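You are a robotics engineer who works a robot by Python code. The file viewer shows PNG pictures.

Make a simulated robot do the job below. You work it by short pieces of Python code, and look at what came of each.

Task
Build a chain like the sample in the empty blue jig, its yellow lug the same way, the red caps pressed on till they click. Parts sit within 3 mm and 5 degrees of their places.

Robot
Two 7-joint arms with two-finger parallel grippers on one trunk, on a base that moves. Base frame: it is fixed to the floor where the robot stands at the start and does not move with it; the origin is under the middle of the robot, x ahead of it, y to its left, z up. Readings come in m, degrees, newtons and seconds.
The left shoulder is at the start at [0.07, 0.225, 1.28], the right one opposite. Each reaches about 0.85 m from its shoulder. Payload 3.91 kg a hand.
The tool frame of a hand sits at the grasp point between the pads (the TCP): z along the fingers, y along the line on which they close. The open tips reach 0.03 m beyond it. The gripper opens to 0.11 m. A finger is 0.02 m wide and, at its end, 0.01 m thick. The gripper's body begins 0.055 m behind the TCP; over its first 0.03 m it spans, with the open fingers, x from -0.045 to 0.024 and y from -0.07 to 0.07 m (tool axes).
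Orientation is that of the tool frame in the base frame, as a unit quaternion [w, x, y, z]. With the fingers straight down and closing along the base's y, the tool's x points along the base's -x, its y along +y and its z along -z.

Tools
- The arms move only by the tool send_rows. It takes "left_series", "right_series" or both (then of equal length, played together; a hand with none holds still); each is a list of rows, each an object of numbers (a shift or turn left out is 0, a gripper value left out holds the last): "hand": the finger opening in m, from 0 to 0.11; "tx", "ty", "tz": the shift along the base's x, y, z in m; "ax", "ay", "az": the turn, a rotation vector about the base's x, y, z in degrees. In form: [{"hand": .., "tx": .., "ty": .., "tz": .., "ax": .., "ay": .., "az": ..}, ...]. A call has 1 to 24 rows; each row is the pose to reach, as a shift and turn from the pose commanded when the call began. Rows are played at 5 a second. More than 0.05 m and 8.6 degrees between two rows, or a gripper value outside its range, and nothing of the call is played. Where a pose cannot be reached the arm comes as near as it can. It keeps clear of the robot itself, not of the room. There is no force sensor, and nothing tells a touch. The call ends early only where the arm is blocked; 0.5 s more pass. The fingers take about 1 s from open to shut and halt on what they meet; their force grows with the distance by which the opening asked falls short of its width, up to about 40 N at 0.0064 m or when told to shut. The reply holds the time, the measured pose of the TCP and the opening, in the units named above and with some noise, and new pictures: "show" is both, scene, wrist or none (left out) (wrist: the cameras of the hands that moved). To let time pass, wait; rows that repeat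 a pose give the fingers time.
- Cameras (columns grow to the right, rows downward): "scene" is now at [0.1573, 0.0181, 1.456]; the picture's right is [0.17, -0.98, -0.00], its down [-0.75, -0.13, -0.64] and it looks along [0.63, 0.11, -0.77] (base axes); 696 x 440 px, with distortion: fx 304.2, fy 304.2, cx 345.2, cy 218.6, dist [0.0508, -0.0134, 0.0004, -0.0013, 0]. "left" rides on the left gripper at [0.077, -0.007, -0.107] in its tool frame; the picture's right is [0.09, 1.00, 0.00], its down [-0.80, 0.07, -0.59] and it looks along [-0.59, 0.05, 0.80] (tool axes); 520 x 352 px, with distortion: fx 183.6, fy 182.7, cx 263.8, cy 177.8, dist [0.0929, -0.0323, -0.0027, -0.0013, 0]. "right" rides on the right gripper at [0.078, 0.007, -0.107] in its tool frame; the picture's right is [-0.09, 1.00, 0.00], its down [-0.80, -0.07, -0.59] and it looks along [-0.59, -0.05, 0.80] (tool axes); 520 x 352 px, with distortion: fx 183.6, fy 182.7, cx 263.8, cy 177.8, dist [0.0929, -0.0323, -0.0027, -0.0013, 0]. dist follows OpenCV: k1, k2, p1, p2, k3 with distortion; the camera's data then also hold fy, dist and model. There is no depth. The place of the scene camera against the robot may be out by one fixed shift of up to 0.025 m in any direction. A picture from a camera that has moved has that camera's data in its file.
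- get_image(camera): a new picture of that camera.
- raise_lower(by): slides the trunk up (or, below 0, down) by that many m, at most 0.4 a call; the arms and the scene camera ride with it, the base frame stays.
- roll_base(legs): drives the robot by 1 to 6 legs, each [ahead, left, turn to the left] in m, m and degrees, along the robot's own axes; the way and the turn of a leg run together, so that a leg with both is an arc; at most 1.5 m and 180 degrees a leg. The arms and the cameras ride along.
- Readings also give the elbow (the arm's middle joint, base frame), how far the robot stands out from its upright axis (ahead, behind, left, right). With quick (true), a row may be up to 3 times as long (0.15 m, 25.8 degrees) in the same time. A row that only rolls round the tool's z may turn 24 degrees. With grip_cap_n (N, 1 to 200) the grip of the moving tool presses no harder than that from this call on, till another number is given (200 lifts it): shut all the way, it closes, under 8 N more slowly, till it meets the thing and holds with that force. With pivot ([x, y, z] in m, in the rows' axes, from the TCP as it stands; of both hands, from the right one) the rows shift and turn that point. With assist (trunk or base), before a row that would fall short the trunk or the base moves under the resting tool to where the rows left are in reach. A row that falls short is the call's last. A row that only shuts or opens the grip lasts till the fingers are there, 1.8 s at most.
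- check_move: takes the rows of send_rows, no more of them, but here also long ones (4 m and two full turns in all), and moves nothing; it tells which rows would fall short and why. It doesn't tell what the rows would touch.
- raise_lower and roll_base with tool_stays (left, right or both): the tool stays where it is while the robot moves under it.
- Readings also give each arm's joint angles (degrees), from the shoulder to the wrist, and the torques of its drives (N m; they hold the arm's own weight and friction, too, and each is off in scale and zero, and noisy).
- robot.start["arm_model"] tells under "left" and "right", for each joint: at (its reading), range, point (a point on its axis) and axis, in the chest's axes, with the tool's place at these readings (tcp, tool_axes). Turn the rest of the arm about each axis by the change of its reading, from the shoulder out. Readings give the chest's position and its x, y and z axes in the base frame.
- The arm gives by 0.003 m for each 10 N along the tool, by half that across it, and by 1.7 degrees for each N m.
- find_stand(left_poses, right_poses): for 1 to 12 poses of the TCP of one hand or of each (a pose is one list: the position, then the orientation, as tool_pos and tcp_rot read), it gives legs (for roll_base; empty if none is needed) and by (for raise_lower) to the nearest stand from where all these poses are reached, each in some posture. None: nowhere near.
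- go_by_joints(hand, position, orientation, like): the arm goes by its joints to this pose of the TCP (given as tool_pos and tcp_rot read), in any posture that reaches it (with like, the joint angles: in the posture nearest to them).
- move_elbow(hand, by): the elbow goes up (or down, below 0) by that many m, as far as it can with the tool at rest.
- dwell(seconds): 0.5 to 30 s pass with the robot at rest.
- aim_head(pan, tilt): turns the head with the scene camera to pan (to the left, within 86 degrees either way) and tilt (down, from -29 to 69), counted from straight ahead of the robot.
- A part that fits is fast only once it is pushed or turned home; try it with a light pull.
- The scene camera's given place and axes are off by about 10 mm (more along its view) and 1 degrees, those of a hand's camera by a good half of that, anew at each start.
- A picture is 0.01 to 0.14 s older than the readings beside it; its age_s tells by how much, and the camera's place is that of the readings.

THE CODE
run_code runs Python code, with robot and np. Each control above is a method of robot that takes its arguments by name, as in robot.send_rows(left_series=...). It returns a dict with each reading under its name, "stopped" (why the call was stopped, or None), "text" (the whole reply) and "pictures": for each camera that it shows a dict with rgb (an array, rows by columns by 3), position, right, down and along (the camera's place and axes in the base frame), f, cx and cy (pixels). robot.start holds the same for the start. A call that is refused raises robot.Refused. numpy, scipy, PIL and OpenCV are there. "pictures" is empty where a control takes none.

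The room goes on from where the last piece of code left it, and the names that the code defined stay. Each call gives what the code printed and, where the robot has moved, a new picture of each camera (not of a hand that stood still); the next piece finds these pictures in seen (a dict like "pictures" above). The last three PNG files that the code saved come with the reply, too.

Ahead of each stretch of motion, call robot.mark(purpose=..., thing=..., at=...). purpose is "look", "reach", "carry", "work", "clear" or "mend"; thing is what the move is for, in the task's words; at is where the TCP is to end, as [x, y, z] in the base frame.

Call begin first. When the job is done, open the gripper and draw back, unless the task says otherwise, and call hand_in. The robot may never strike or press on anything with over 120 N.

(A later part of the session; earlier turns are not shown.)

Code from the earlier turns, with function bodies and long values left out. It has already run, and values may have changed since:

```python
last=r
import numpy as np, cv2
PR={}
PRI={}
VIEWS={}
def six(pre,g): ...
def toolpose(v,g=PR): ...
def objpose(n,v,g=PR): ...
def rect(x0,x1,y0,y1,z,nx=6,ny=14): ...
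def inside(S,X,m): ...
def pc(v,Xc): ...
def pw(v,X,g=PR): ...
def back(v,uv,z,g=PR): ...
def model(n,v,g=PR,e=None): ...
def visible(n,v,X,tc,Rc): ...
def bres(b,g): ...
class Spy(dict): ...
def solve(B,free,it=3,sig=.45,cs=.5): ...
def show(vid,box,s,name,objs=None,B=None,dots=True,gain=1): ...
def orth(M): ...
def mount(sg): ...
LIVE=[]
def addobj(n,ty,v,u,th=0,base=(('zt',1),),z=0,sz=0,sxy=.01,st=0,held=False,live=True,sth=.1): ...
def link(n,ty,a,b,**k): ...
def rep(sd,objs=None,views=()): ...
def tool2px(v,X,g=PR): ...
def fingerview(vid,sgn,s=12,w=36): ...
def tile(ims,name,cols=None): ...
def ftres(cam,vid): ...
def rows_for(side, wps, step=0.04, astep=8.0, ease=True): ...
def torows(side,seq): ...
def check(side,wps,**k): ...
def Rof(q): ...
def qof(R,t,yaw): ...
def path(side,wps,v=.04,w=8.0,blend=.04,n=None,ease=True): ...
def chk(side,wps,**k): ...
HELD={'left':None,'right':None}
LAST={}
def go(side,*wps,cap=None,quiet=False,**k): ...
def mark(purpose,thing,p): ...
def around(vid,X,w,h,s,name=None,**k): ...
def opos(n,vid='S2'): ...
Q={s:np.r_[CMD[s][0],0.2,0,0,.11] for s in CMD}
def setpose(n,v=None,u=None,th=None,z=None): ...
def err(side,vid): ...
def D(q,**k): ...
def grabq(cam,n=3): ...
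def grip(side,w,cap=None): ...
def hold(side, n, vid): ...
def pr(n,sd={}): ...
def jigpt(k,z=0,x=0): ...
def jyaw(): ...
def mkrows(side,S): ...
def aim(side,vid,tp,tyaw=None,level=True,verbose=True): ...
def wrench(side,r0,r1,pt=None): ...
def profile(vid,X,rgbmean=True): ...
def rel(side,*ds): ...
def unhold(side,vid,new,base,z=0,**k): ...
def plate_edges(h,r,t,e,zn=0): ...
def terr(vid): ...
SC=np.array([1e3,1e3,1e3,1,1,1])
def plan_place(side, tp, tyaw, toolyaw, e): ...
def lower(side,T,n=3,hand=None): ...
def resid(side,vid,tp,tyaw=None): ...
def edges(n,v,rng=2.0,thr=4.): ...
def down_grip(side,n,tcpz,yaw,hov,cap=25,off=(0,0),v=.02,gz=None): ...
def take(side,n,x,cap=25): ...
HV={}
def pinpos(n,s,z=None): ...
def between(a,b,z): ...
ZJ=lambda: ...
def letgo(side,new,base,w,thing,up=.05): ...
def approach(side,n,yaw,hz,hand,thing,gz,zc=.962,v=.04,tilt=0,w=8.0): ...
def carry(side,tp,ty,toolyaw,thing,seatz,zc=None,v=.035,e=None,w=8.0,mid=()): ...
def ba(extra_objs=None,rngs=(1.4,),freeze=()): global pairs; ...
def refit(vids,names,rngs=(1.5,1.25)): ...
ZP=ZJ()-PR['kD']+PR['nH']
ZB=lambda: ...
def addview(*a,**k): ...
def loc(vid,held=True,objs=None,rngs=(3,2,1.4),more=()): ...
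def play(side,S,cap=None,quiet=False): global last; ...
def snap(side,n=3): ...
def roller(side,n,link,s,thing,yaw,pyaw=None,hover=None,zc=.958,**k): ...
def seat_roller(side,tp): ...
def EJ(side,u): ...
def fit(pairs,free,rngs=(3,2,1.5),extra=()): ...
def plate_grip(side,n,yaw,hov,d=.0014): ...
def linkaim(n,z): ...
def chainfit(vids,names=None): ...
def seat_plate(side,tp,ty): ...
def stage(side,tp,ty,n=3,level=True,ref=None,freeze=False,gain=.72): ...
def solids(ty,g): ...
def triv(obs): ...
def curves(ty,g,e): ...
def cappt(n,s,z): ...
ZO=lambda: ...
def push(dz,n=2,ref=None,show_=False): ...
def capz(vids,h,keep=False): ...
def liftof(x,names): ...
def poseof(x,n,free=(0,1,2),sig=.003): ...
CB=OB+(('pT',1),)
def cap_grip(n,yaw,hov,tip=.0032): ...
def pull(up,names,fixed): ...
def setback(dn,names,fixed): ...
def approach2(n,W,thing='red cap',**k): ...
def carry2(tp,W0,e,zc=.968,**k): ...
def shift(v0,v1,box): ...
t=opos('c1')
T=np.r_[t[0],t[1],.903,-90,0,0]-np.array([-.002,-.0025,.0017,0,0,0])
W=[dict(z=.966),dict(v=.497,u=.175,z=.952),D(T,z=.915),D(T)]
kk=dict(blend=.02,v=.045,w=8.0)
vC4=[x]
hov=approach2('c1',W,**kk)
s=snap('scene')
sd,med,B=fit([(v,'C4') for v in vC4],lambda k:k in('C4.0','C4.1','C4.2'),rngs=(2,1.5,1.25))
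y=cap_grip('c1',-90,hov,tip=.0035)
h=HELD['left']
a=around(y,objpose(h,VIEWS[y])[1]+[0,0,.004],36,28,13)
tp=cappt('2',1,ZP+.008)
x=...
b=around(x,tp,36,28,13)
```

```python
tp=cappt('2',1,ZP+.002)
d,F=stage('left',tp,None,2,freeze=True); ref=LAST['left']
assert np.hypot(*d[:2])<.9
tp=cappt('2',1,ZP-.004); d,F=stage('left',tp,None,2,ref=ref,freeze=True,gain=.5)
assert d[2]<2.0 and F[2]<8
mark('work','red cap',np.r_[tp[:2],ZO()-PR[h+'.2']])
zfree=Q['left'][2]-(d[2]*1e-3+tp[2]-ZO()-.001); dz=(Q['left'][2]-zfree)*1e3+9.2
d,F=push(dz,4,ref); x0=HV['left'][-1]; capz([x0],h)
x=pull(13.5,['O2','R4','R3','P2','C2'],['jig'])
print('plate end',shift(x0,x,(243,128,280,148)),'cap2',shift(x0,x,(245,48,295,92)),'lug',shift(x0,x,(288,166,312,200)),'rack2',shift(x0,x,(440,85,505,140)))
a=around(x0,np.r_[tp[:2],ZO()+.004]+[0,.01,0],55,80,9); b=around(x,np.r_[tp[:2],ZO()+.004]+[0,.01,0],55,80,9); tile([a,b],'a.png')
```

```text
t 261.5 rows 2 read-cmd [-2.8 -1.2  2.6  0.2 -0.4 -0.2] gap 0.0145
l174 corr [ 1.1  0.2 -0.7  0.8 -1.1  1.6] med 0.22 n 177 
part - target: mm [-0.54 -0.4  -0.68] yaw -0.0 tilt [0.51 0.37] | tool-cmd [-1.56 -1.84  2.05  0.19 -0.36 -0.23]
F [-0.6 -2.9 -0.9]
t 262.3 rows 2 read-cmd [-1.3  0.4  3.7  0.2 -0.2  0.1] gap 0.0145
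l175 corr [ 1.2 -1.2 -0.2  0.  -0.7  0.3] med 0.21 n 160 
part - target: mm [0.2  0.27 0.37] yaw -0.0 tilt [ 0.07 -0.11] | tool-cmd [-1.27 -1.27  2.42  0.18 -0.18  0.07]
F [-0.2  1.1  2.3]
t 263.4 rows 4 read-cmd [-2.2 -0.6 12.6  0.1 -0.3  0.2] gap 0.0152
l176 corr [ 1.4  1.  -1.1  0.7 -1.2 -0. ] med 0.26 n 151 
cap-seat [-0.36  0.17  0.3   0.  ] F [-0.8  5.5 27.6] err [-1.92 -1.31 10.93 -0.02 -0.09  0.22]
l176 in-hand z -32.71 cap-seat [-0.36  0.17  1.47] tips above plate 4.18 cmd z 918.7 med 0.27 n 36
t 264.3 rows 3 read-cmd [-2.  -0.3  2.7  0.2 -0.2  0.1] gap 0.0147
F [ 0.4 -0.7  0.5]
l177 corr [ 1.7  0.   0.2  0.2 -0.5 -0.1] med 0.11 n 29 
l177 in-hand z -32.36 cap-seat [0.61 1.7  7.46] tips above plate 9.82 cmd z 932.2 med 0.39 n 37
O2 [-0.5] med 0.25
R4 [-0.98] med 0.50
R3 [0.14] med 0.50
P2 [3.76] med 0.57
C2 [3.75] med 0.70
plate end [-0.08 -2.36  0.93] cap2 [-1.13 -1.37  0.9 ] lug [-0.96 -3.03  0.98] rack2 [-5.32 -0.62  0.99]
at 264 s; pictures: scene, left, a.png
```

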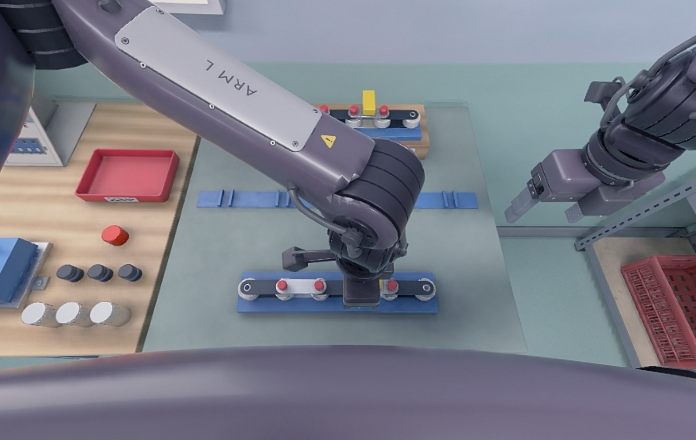

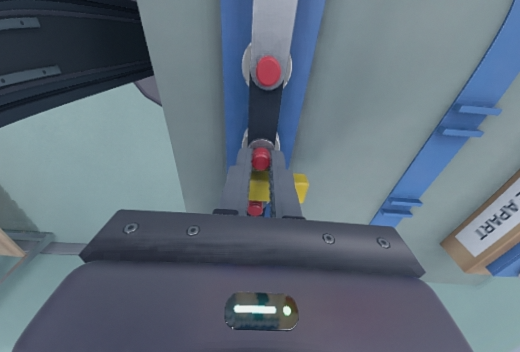

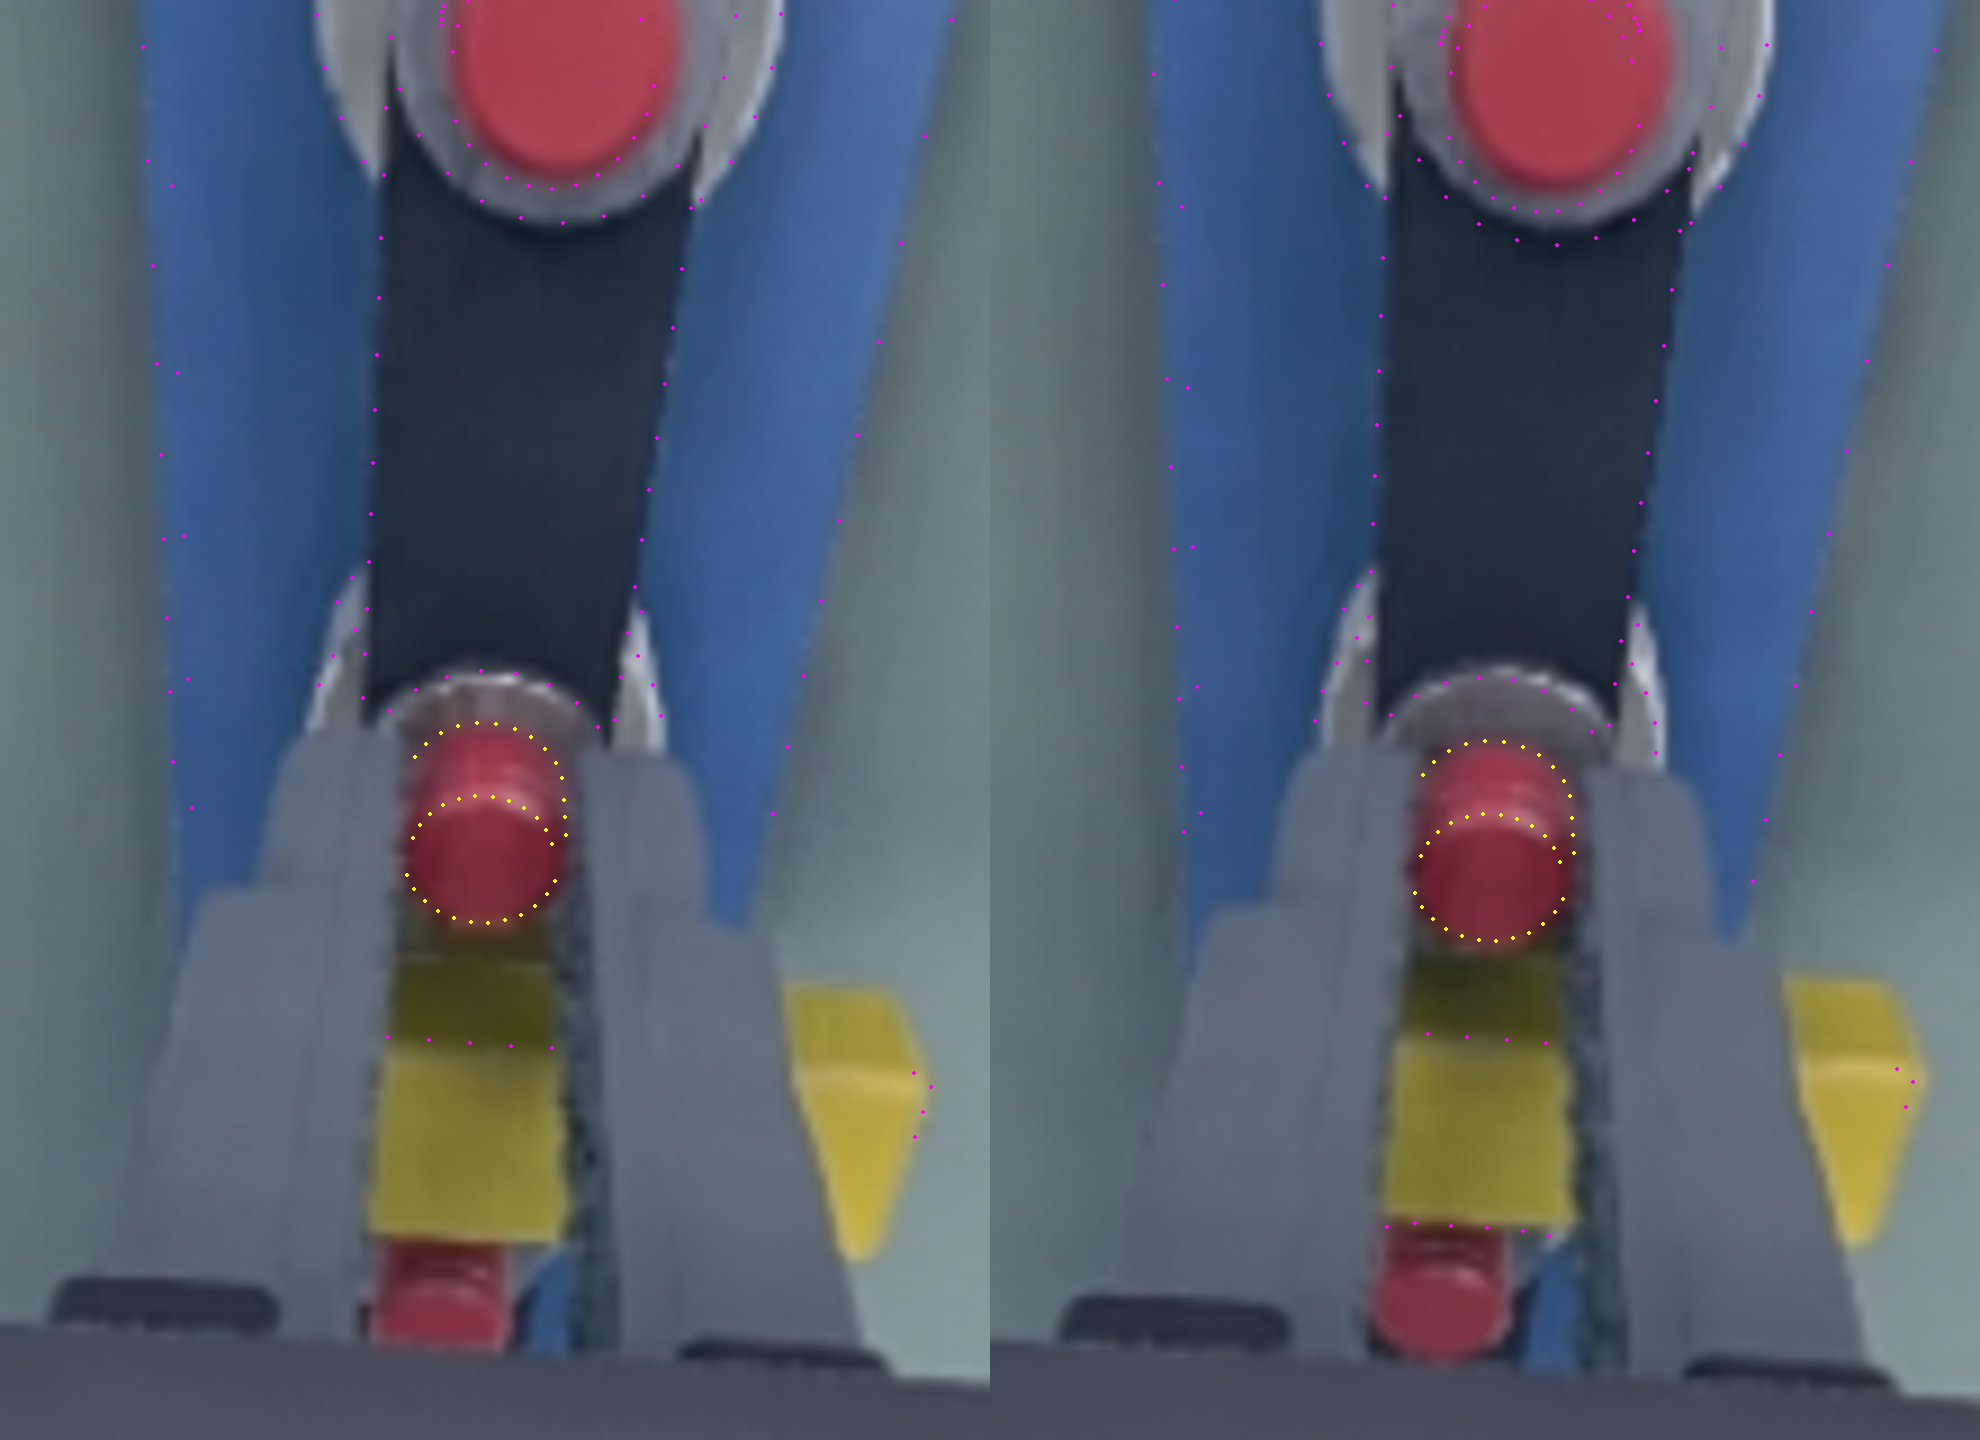

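```python
def repress(s_,extra=10.3):
    global tp,ref,x0
    h=HELD['left']; capz(HV['left'][-1:],h,keep=True); PRI[h+'.2']=(PR[h+'.2'],.0004); HV['left']=HV['left'][-1:]
    mark('mend','red cap',np.r_[tp[:2],ZO()-PR[h+'.2']])
    play('left',rel('left',(0,0,6),(0,0,12)))
    x=snap('left'); loc(x,held=False); HV['left'].append(x); tp=cappt('2',s_,ZP+.002); aim('left',x,tp)
    d,F=stage('left',tp,None,2,freeze=True,gain=.4); ref=LAST['left']
    assert np.hypot(*d[:2])<.9
    mark('work','red cap',np.r_[tp[:2],ZO()-PR[h+'.2']])
    dz=d[2]+(tp[2]-ZO()-.001)*1e3+extra
    play('left',rel('left',*[(0,0,-dz*f) for f in (.22,.44,.65,.84,1)])); print('F',wrench('left',ref,last)[0].round(1))
    x0=snap('left'); loc(x0,held=False); HV['left'].append(x0); capz([x0],h); print('err',(terr(x0)*SC).round(2))
repress(1)
x=pull(14,['O2','R4'],['jig'])
print('plate end',shift(x0,x,(243,128,280,148)),'cap2',shift(x0,x,(245,48,295,92)),'lug',shift(x0,x,(288,166,312,200)),'rack2',shift(x0,x,(440,85,505,140)))
a=around(x0,np.r_[tp[:2],ZO()+.004]+[0,.01,0],55,80,9); b=around(x,np.r_[tp[:2],ZO()+.004]+[0,.01,0],55,80,9); tile([a,b],'a.png')
```

```text
l177 in-hand z -32.36 cap-seat [0.61 1.7  7.46] tips above plate 9.82 cmd z 932.2 med 0.39 n 37
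t 265.0 rows 2 read-cmd [-2.1 -0.6  2.   0.2 -0.2  0.1] gap 0.0147
l178 corr [-0.1 -0.6 -1.3  0.4 -2.5 -1.4] med 0.29 n 205 
part - target: mm [ 0.11 -0.72  7.85] yaw -0.0 tilt [-0.12 -0.29] | tool-cmd [-1.46 -2.15  1.81  0.    0.01  0.25]
t 265.7 rows 2 read-cmd [-0.   0.1  1.4  0.2 -0.2  0.1] gap 0.0147
l179 corr [-1.4 -1.1 -1.4  0.1 -2.4 -1.5] med 0.31 n 177 
part - target: mm [0.35 0.44 0.31] yaw -0.0 tilt [ 0.1  -0.21] | tool-cmd [-1.2  -1.37  2.12 -0.01 -0.16  0.28]
F [ 2.8 -0.5 -1.3]
t 267.1 rows 5 read-cmd [-2.6 -0.5 10.1  0.1 -0.2  0.3] gap 0.0147
F [-2.1  3.4 27.1]
l180 corr [ 1.5 -1.5 -0.8 -0.2 -2.9 -2.2] med 0.37 n 134 
l180 in-hand z -30.07 cap-seat [-0.3   0.38  1.54] tips above plate 1.61 cmd z 916.4 med 0.28 n 37
err [-1.91 -1.41 10.67 -0.13 -0.13  0.39]
t 268.3 rows 3 read-cmd [-2.4 -1.   2.2  0.2 -0.2  0.1] gap 0.0147
F [-2.9 -0.4  1. ]
l181 corr [ 0.3  0.  -0.3  0.  -0.1  0.1] med 0.1 n 27 
l181 in-hand z -29.97 cap-seat [0.01 1.95 7.87] tips above plate 7.84 cmd z 930.4 med 0.44 n 38
O2 [-0.78] med 0.24
R4 [-1.09] med 0.72
plate end [-0.21 -2.25  0.93] cap2 [-0.33 -0.51  0.92] lug [-0.93 -3.14  0.97] rack2 [-5.22 -1.01  0.98]
at 268 s; pictures: scene, a.png
```

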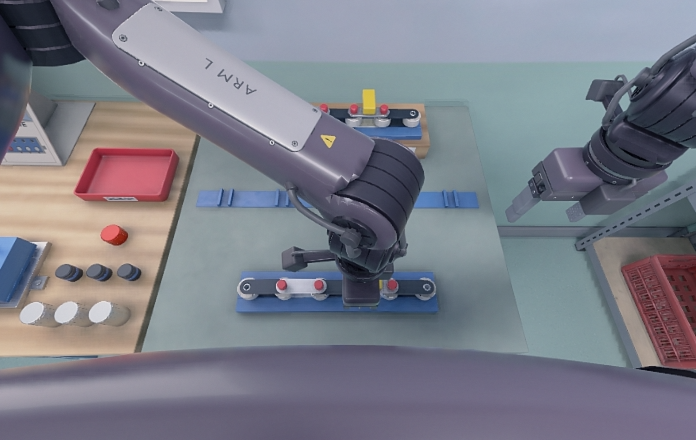

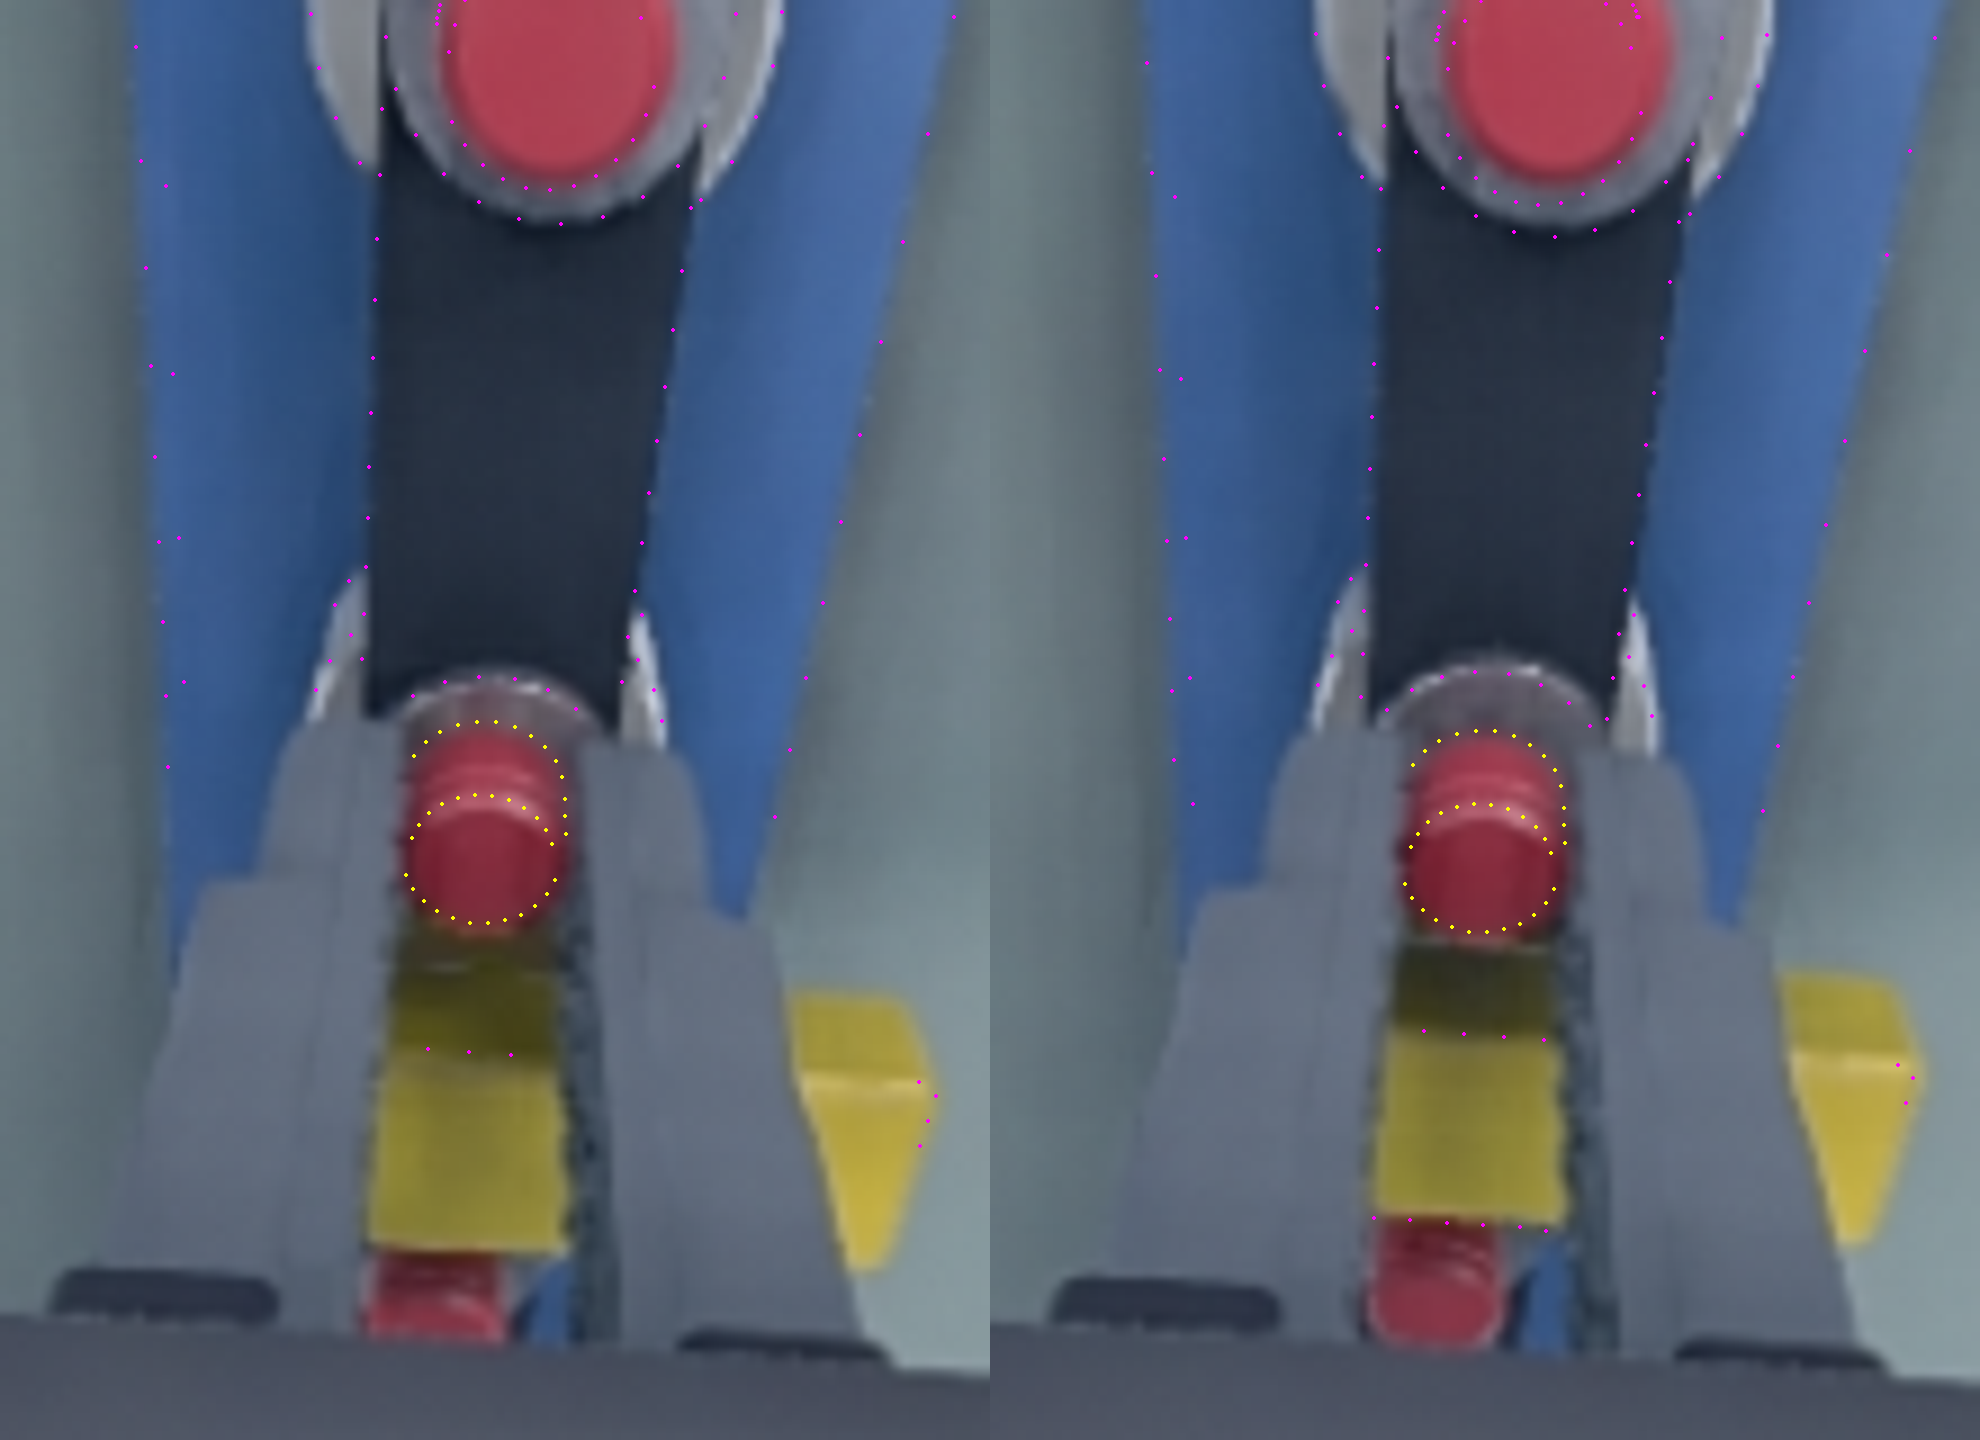

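```python
print('cap3 fail vs success: cap',shift('l161','l165',(252,158,270,176)),'lug',shift('l161','l165',(305,100,342,156)))
capz(HV['left'][-1:],h,keep=True); PRI[h+'.2']=(PR[h+'.2'],.0004); HV['left']=HV['left'][-1:]
mark('mend','red cap',np.r_[tp[:2],ZO()-PR[h+'.2']])
play('left',rel('left',(0,0,7),(0,0,14),(0,0,20)))
x=snap('left'); loc(x,held=False); HV['left'].append(x); tp=cappt('2',1,ZP+.002); aim('left',x,tp)
a=around(x,np.r_[tp[:2],ZO()+.012],36,36,13,dots=False); b=around(x,np.r_[tp[:2],ZO()+.012],36,36,13); tile([a,b],'a.png')
d,F=stage('left',tp,None,3,freeze=True,gain=.4); ref=LAST['left']
assert np.hypot(*d[:2])<.9
dz=d[2]+(tp[2]-ZO()-.002)*1e3+.5
d,F=push(dz,2,ref); capz(HV['left'][-1:],h)
```

```text
cap3 fail vs success: cap [-0.31  0.51  0.94] lug [1.07 0.69 0.99]
l181 in-hand z -29.97 cap-seat [0.01 1.95 7.87] tips above plate 7.84 cmd z 930.4 med 0.44 n 38
t 269.3 rows 3 read-cmd [-2.2  0.6  4.2  0.2 -0.2  0.1] gap 0.0147
l182 corr [ 0.7 -1.3 -0.5 -0.  -3.  -1.8] med 0.35 n 214 
part - target: mm [-0.28  0.63 17.78] yaw -0.0 tilt [ 0.01 -0.19] | tool-cmd [-1.82 -1.13  3.17 -0.02 -0.07  0.26]
t 270.2 rows 3 read-cmd [-1.3 -0.1  3.   0.2 -0.2  0.2] gap 0.0147
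l183 corr [-0.8 -1.6 -0.1  0.4 -2.1 -2.4] med 0.35 n 167 
part - target: mm [ 0.09  0.1  -0.83] yaw -0.0 tilt [ 0.   -0.27] | tool-cmd [-1.64 -1.4   2.34 -0.02 -0.06  0.42]
F [ 1.6 -0.5  0.2]
t 270.9 rows 2 read-cmd [-0.8 -1.6  2.8  0.2 -0.2  0.2] gap 0.0147
l184 corr [-0.5 -0.3 -0.2  0.4 -2.1 -2.3] med 0.37 n 148 
cap-seat [0.13 0.02 2.17 0.  ] F [0.1 2.3 1.2] err [-1.61 -1.51  3.   -0.05 -0.12  0.43]
l184 in-hand z -30.05 cap-seat [0.13 0.02 2.09] tips above plate 2.14 cmd z 924.6 med 0.31 n 38
at 271 s; pictures: scene, left, a.png
```

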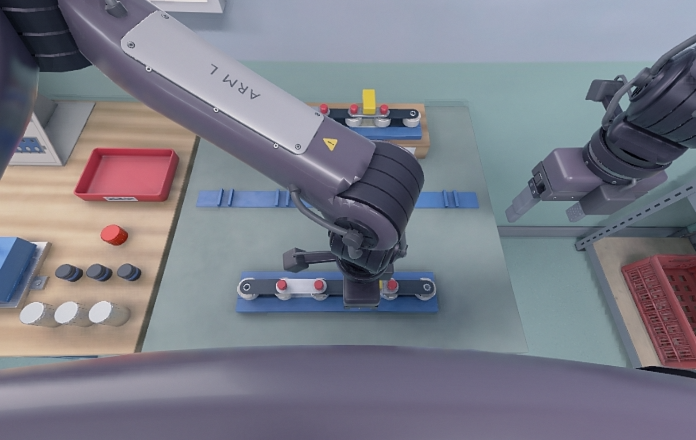

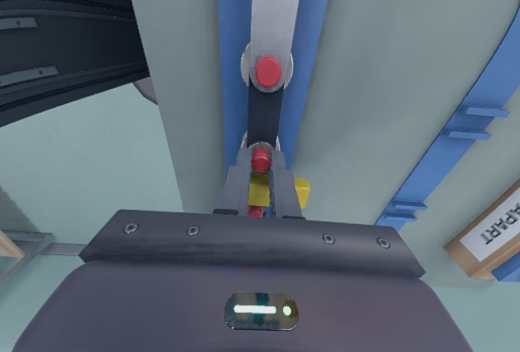

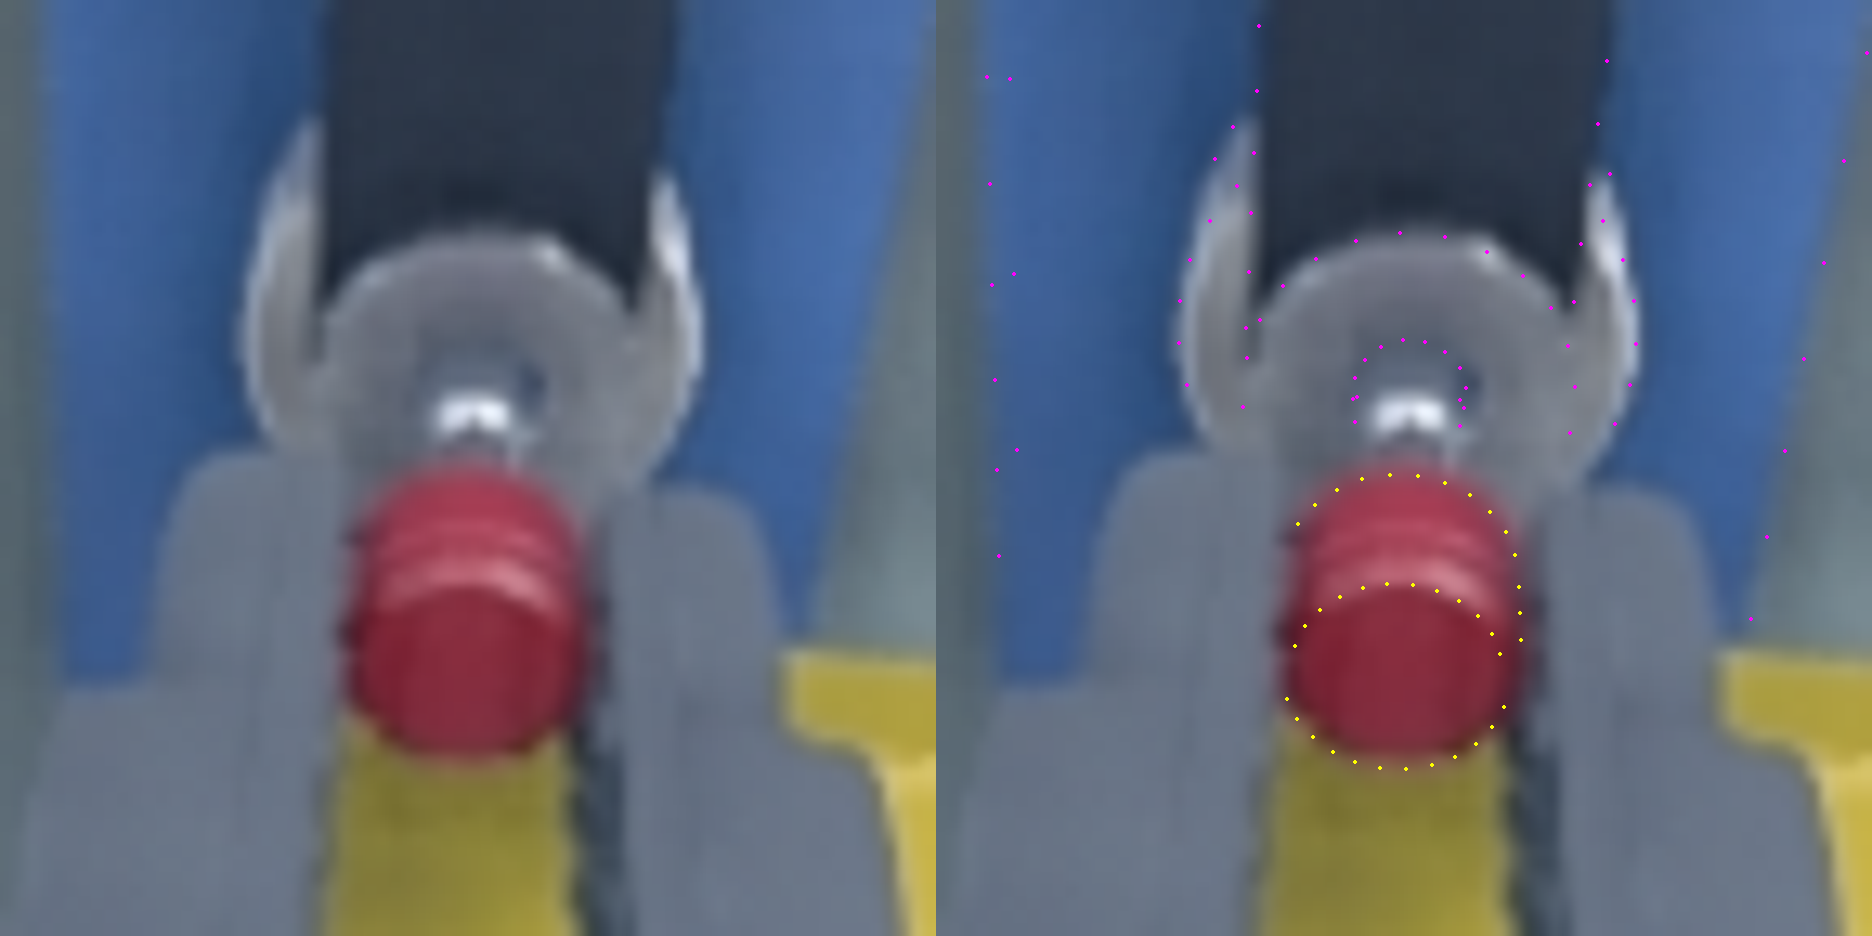

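```python
mark('work','red cap',np.r_[tp[:2],ZO()+.0138+.03])
grip('left',.024); unhold('left',HV['left'][-1],'C3',CB,z=.0013); xo=snap('left')
S=rel('left',(0,1,9),(0,2,17.5)); play('left',S); grip('left',0)
x=snap('left'); loc(x,objs=[n for n in LIVE if n not in ('C3',)]); ref=LAST['left']; Rt,tt=toolpose(VIEWS[x])
print('tool-pin',((tt[:2]-tp[:2])*1e3).round(2),'tips above plate',round((tt[2]-.03-ZO())*1e3,2),'gap',last['left_finger_gap'])
a=around(xo,np.r_[tp[:2],ZO()+.008],36,36,13,dots=False); b=around(x,np.r_[tp[:2],ZO()+.008],36,36,13,dots=False); tile([a,b],'a.png')
assert last['left_finger_gap']<.003 and np.hypot(*(tt[:2]-tp[:2]))<.002
dz=(tt[2]-.03-ZO())*1e3-13.8+14
play('left',rel('left',*[(0,0,-dz*f) for f in (.25,.5,.75,1)])); print('F',wrench('left',ref,last)[0].round(1))
x0=snap('left'); loc(x0,objs=[n for n in LIVE if n not in ('C3',)]); Rt,tt=toolpose(VIEWS[x0])
print('tool-pin',((tt[:2]-tp[:2])*1e3).round(2),'tips above plate',round((tt[2]-.03-ZO())*1e3,2),'err',(terr(x0)*SC).round(2))
around(x0,np.r_[tp[:2],ZO()+.008],50,40,13,'b.png',dots=False)
```

```text
t 271.6 rows 1 read-cmd [-0.8 -0.4  2.8  0.3 -0.2 -0.4] gap 0.0235
t 272.5 rows 2 read-cmd [-1.  -0.1  2.7  0.3 -0.2 -0.2] gap 0.0235
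t 273.2 rows 1 read-cmd [-0.9  0.   2.9  0.1 -0.2  0.2] gap 0.0
l186 corr [ 1.2 -1.9 -0.5  0.3 -2.9 -3.5] med 0.32 n 179 
tool-pin [ 0.46 -0.17] tips above plate 19.37 gap 0.0
t 274.3 rows 4 read-cmd [-1.8 -0.2 17.2  0.1 -0.2  0.2] gap 0.0
F [-1.4  7.1 47.8]
l187 corr [-0.5 -1.5 -0.9  0.2 -2.6 -2. ] med 0.33 n 179 
tool-pin [0.07 0.08] tips above plate 13.5 err [-1.89 -1.41 16.43 -0.05 -0.11  0.48]
at 274 s; pictures: scene, left, a.png, b.png
```

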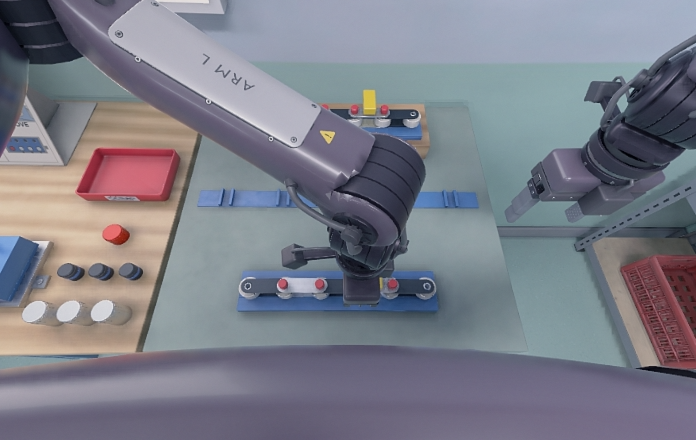

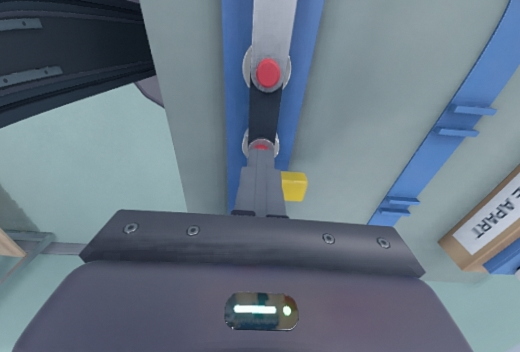

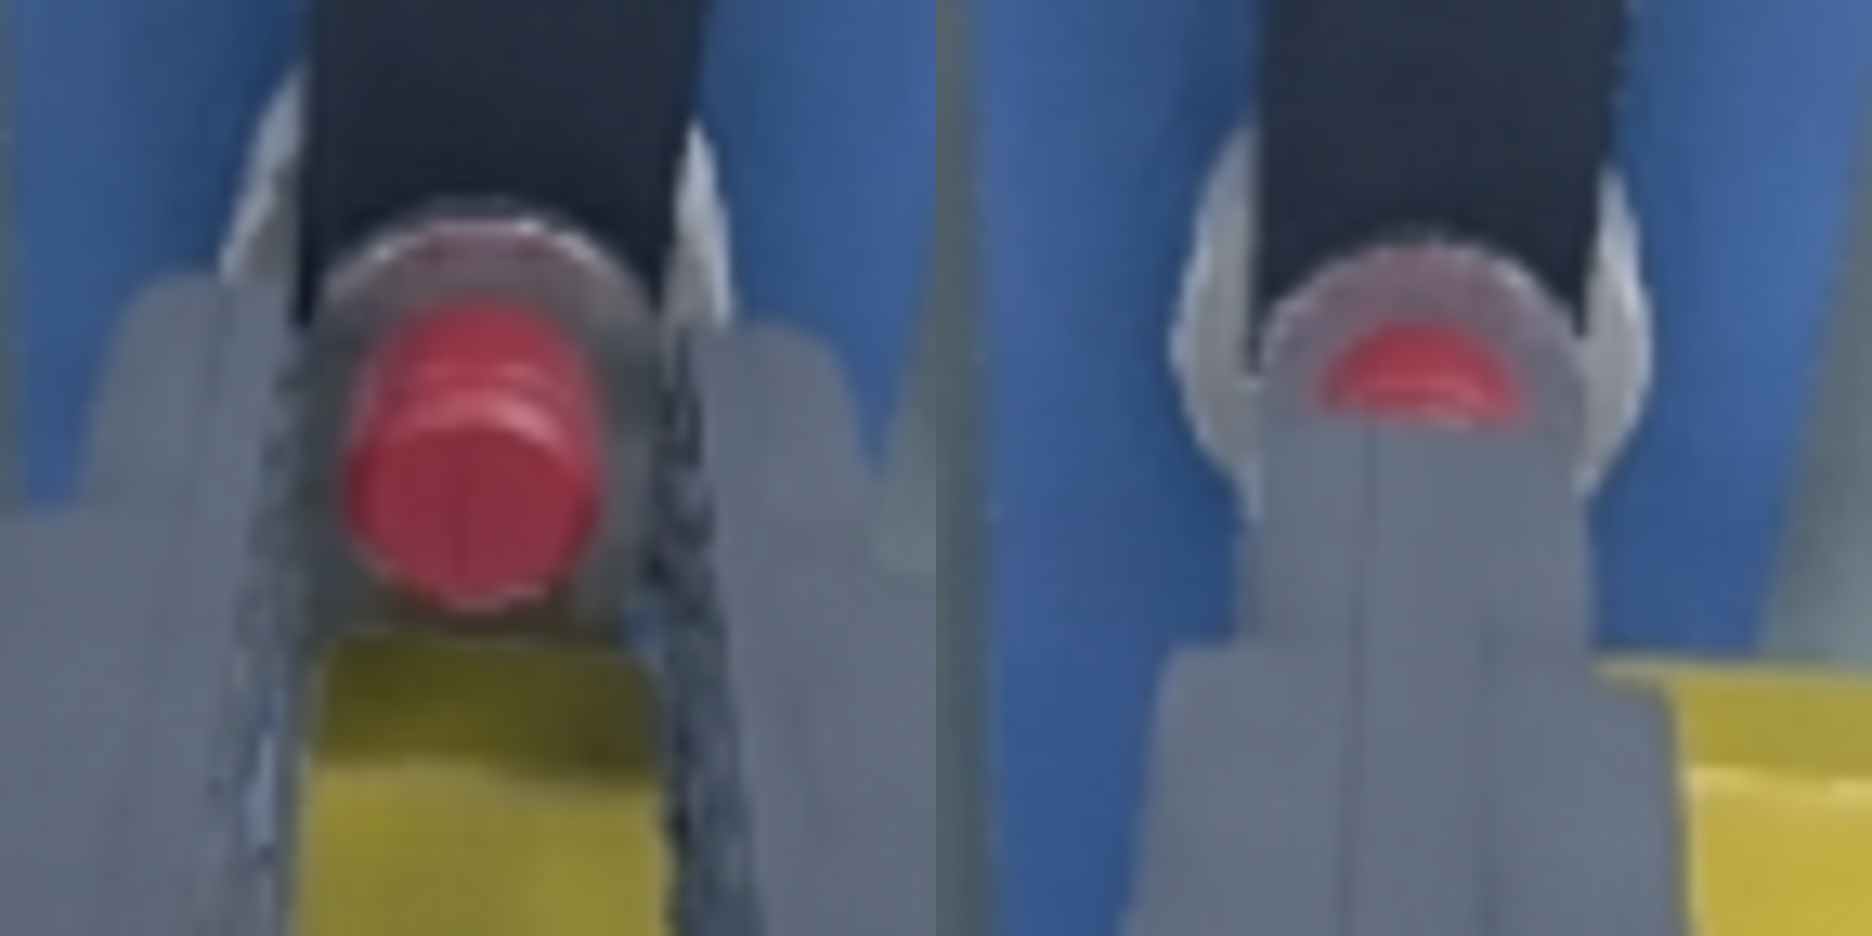

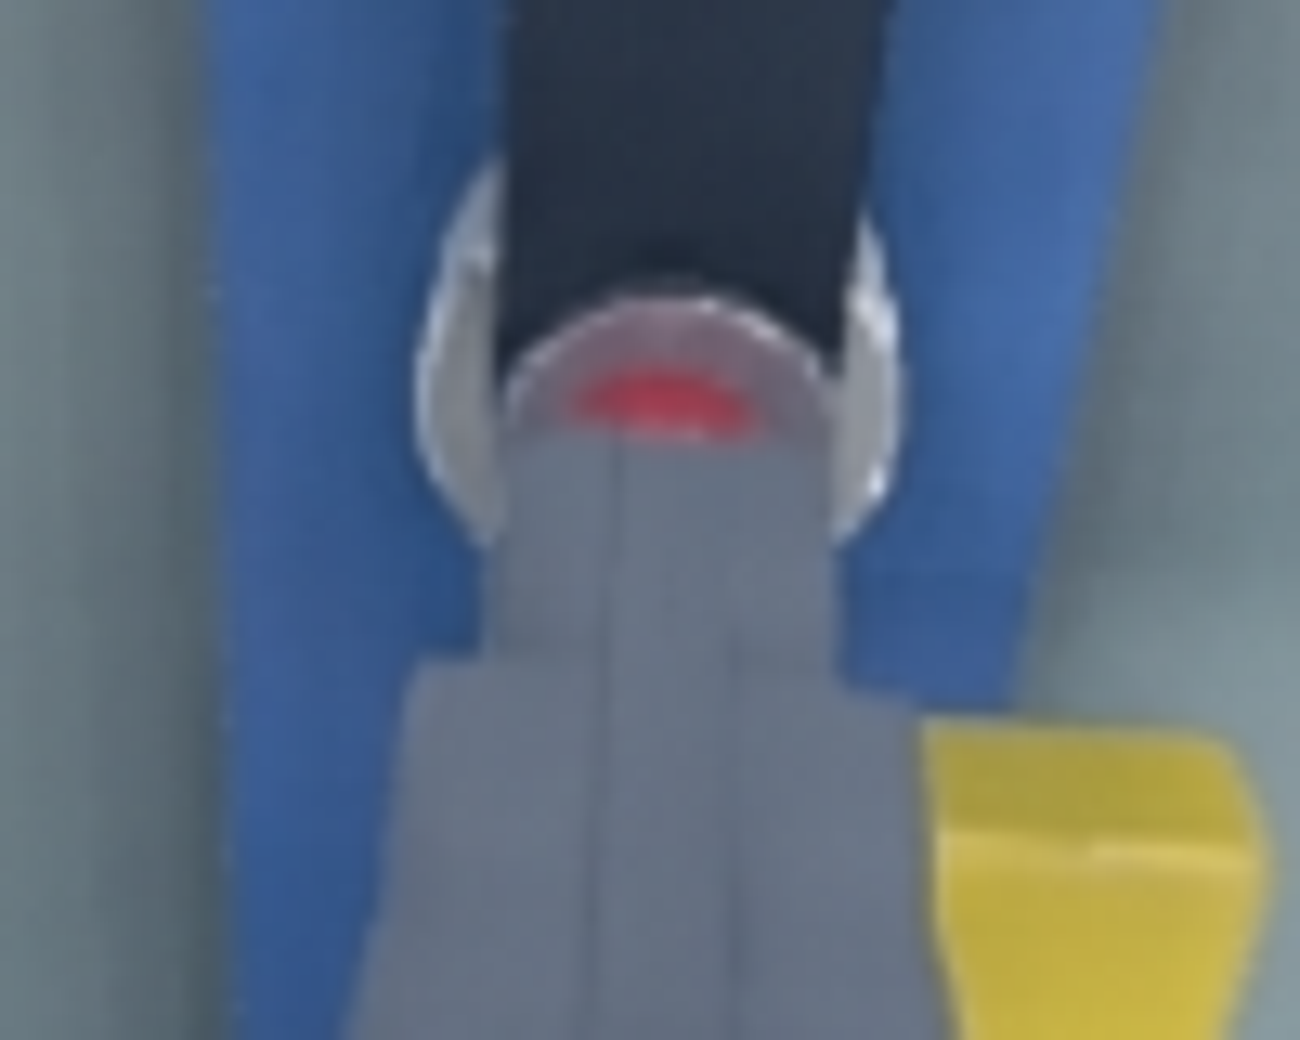

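```python
mark('reach','red cap',np.r_[tp[:2],ZO()+.005+.03])
z0=Q['left'][2]
play('left',rel('left',(0,0,9),(0,0,(0.9405-z0)*1e3))); grip('left',.027)
play('left',rel('left',(0,0,-7),(0,0,-13))); x=snap('left'); loc(x,objs=[n for n in LIVE if n not in ('C3',)]); Rt,tt=toolpose(VIEWS[x]); ref=LAST['left']
print('tool-pin',((tt[:2]-tp[:2])*1e3).round(2),'tips above plate',round((tt[2]-.03-ZO())*1e3,2))
assert abs(tt[0]-tp[0])<.0015
xo=x; grip('left',0); h=hold('left','C3',x); x0=snap('left'); loc(x0,held=False); HV['left']=[x0]; print('F',wrench('left',ref,last)[0].round(1))
x=pull(4.8,['O2','R4'],['jig'])
print('plate end',shift(x0,x,(243,128,280,148)),'cap2',shift(x0,x,(245,48,295,92)),'lug',shift(x0,x,(288,166,312,200)),'rack2',shift(x0,x,(440,85,505,140)))
a=around(x0,np.r_[tp[:2],ZO()+.004]+[0,.01,0],55,80,9); b=around(x,np.r_[tp[:2],ZO()+.004]+[0,.01,0],55,80,9); tile([a,b],'a.png')
```

```text
t 275.2 rows 2 read-cmd [-1.6  0.7  1.8  0.2 -0.3 -0.2] gap 0.0
t 276.1 rows 1 read-cmd [-1.6 -0.5  2.2  0.2 -0.3 -0.2] gap 0.0271
t 276.8 rows 2 read-cmd [-1.6 -1.7  3.1  0.2 -0.3 -0.2] gap 0.0271
l188 corr [ 0.1 -0.9 -0.3  0.7 -2.9 -2.9] med 0.34 n 181 
tool-pin [ 0.44 -0.19] tips above plate 4.0
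t 277.8 rows 1 read-cmd [-1.8 -1.8  2.7  0.2 -0.3 -0.2] gap 0.0151
l189 corr [ 0.1 -0.9 -0.3  0.6 -2.9 -1.8] med 0.37 n 149 
F [-0.9  1.4 -2.5]
t 278.6 rows 3 read-cmd [-3.2 -0.4  2.8  0.2 -0.4 -0.3] gap 0.0151
F [-3.6  5.6  2.3]
l190 corr [ 1.7  0.  -0.1  0.1 -0.5 -0.4] med 0.1 n 29 
l190 in-hand z -32.72 cap-seat [-0.14 -0.29  7.09] tips above plate 9.81 cmd z 932.3 med 0.31 n 37
O2 [0.67] med 0.25
R4 [-1.46] med 0.19
plate end [-0.19 -2.74  0.96] cap2 [-0.17 -2.11  0.91] lug [-0.92 -3.68  0.98] rack2 [-3.5  -2.02  0.98]
at 279 s; pictures: scene, left, a.png
```

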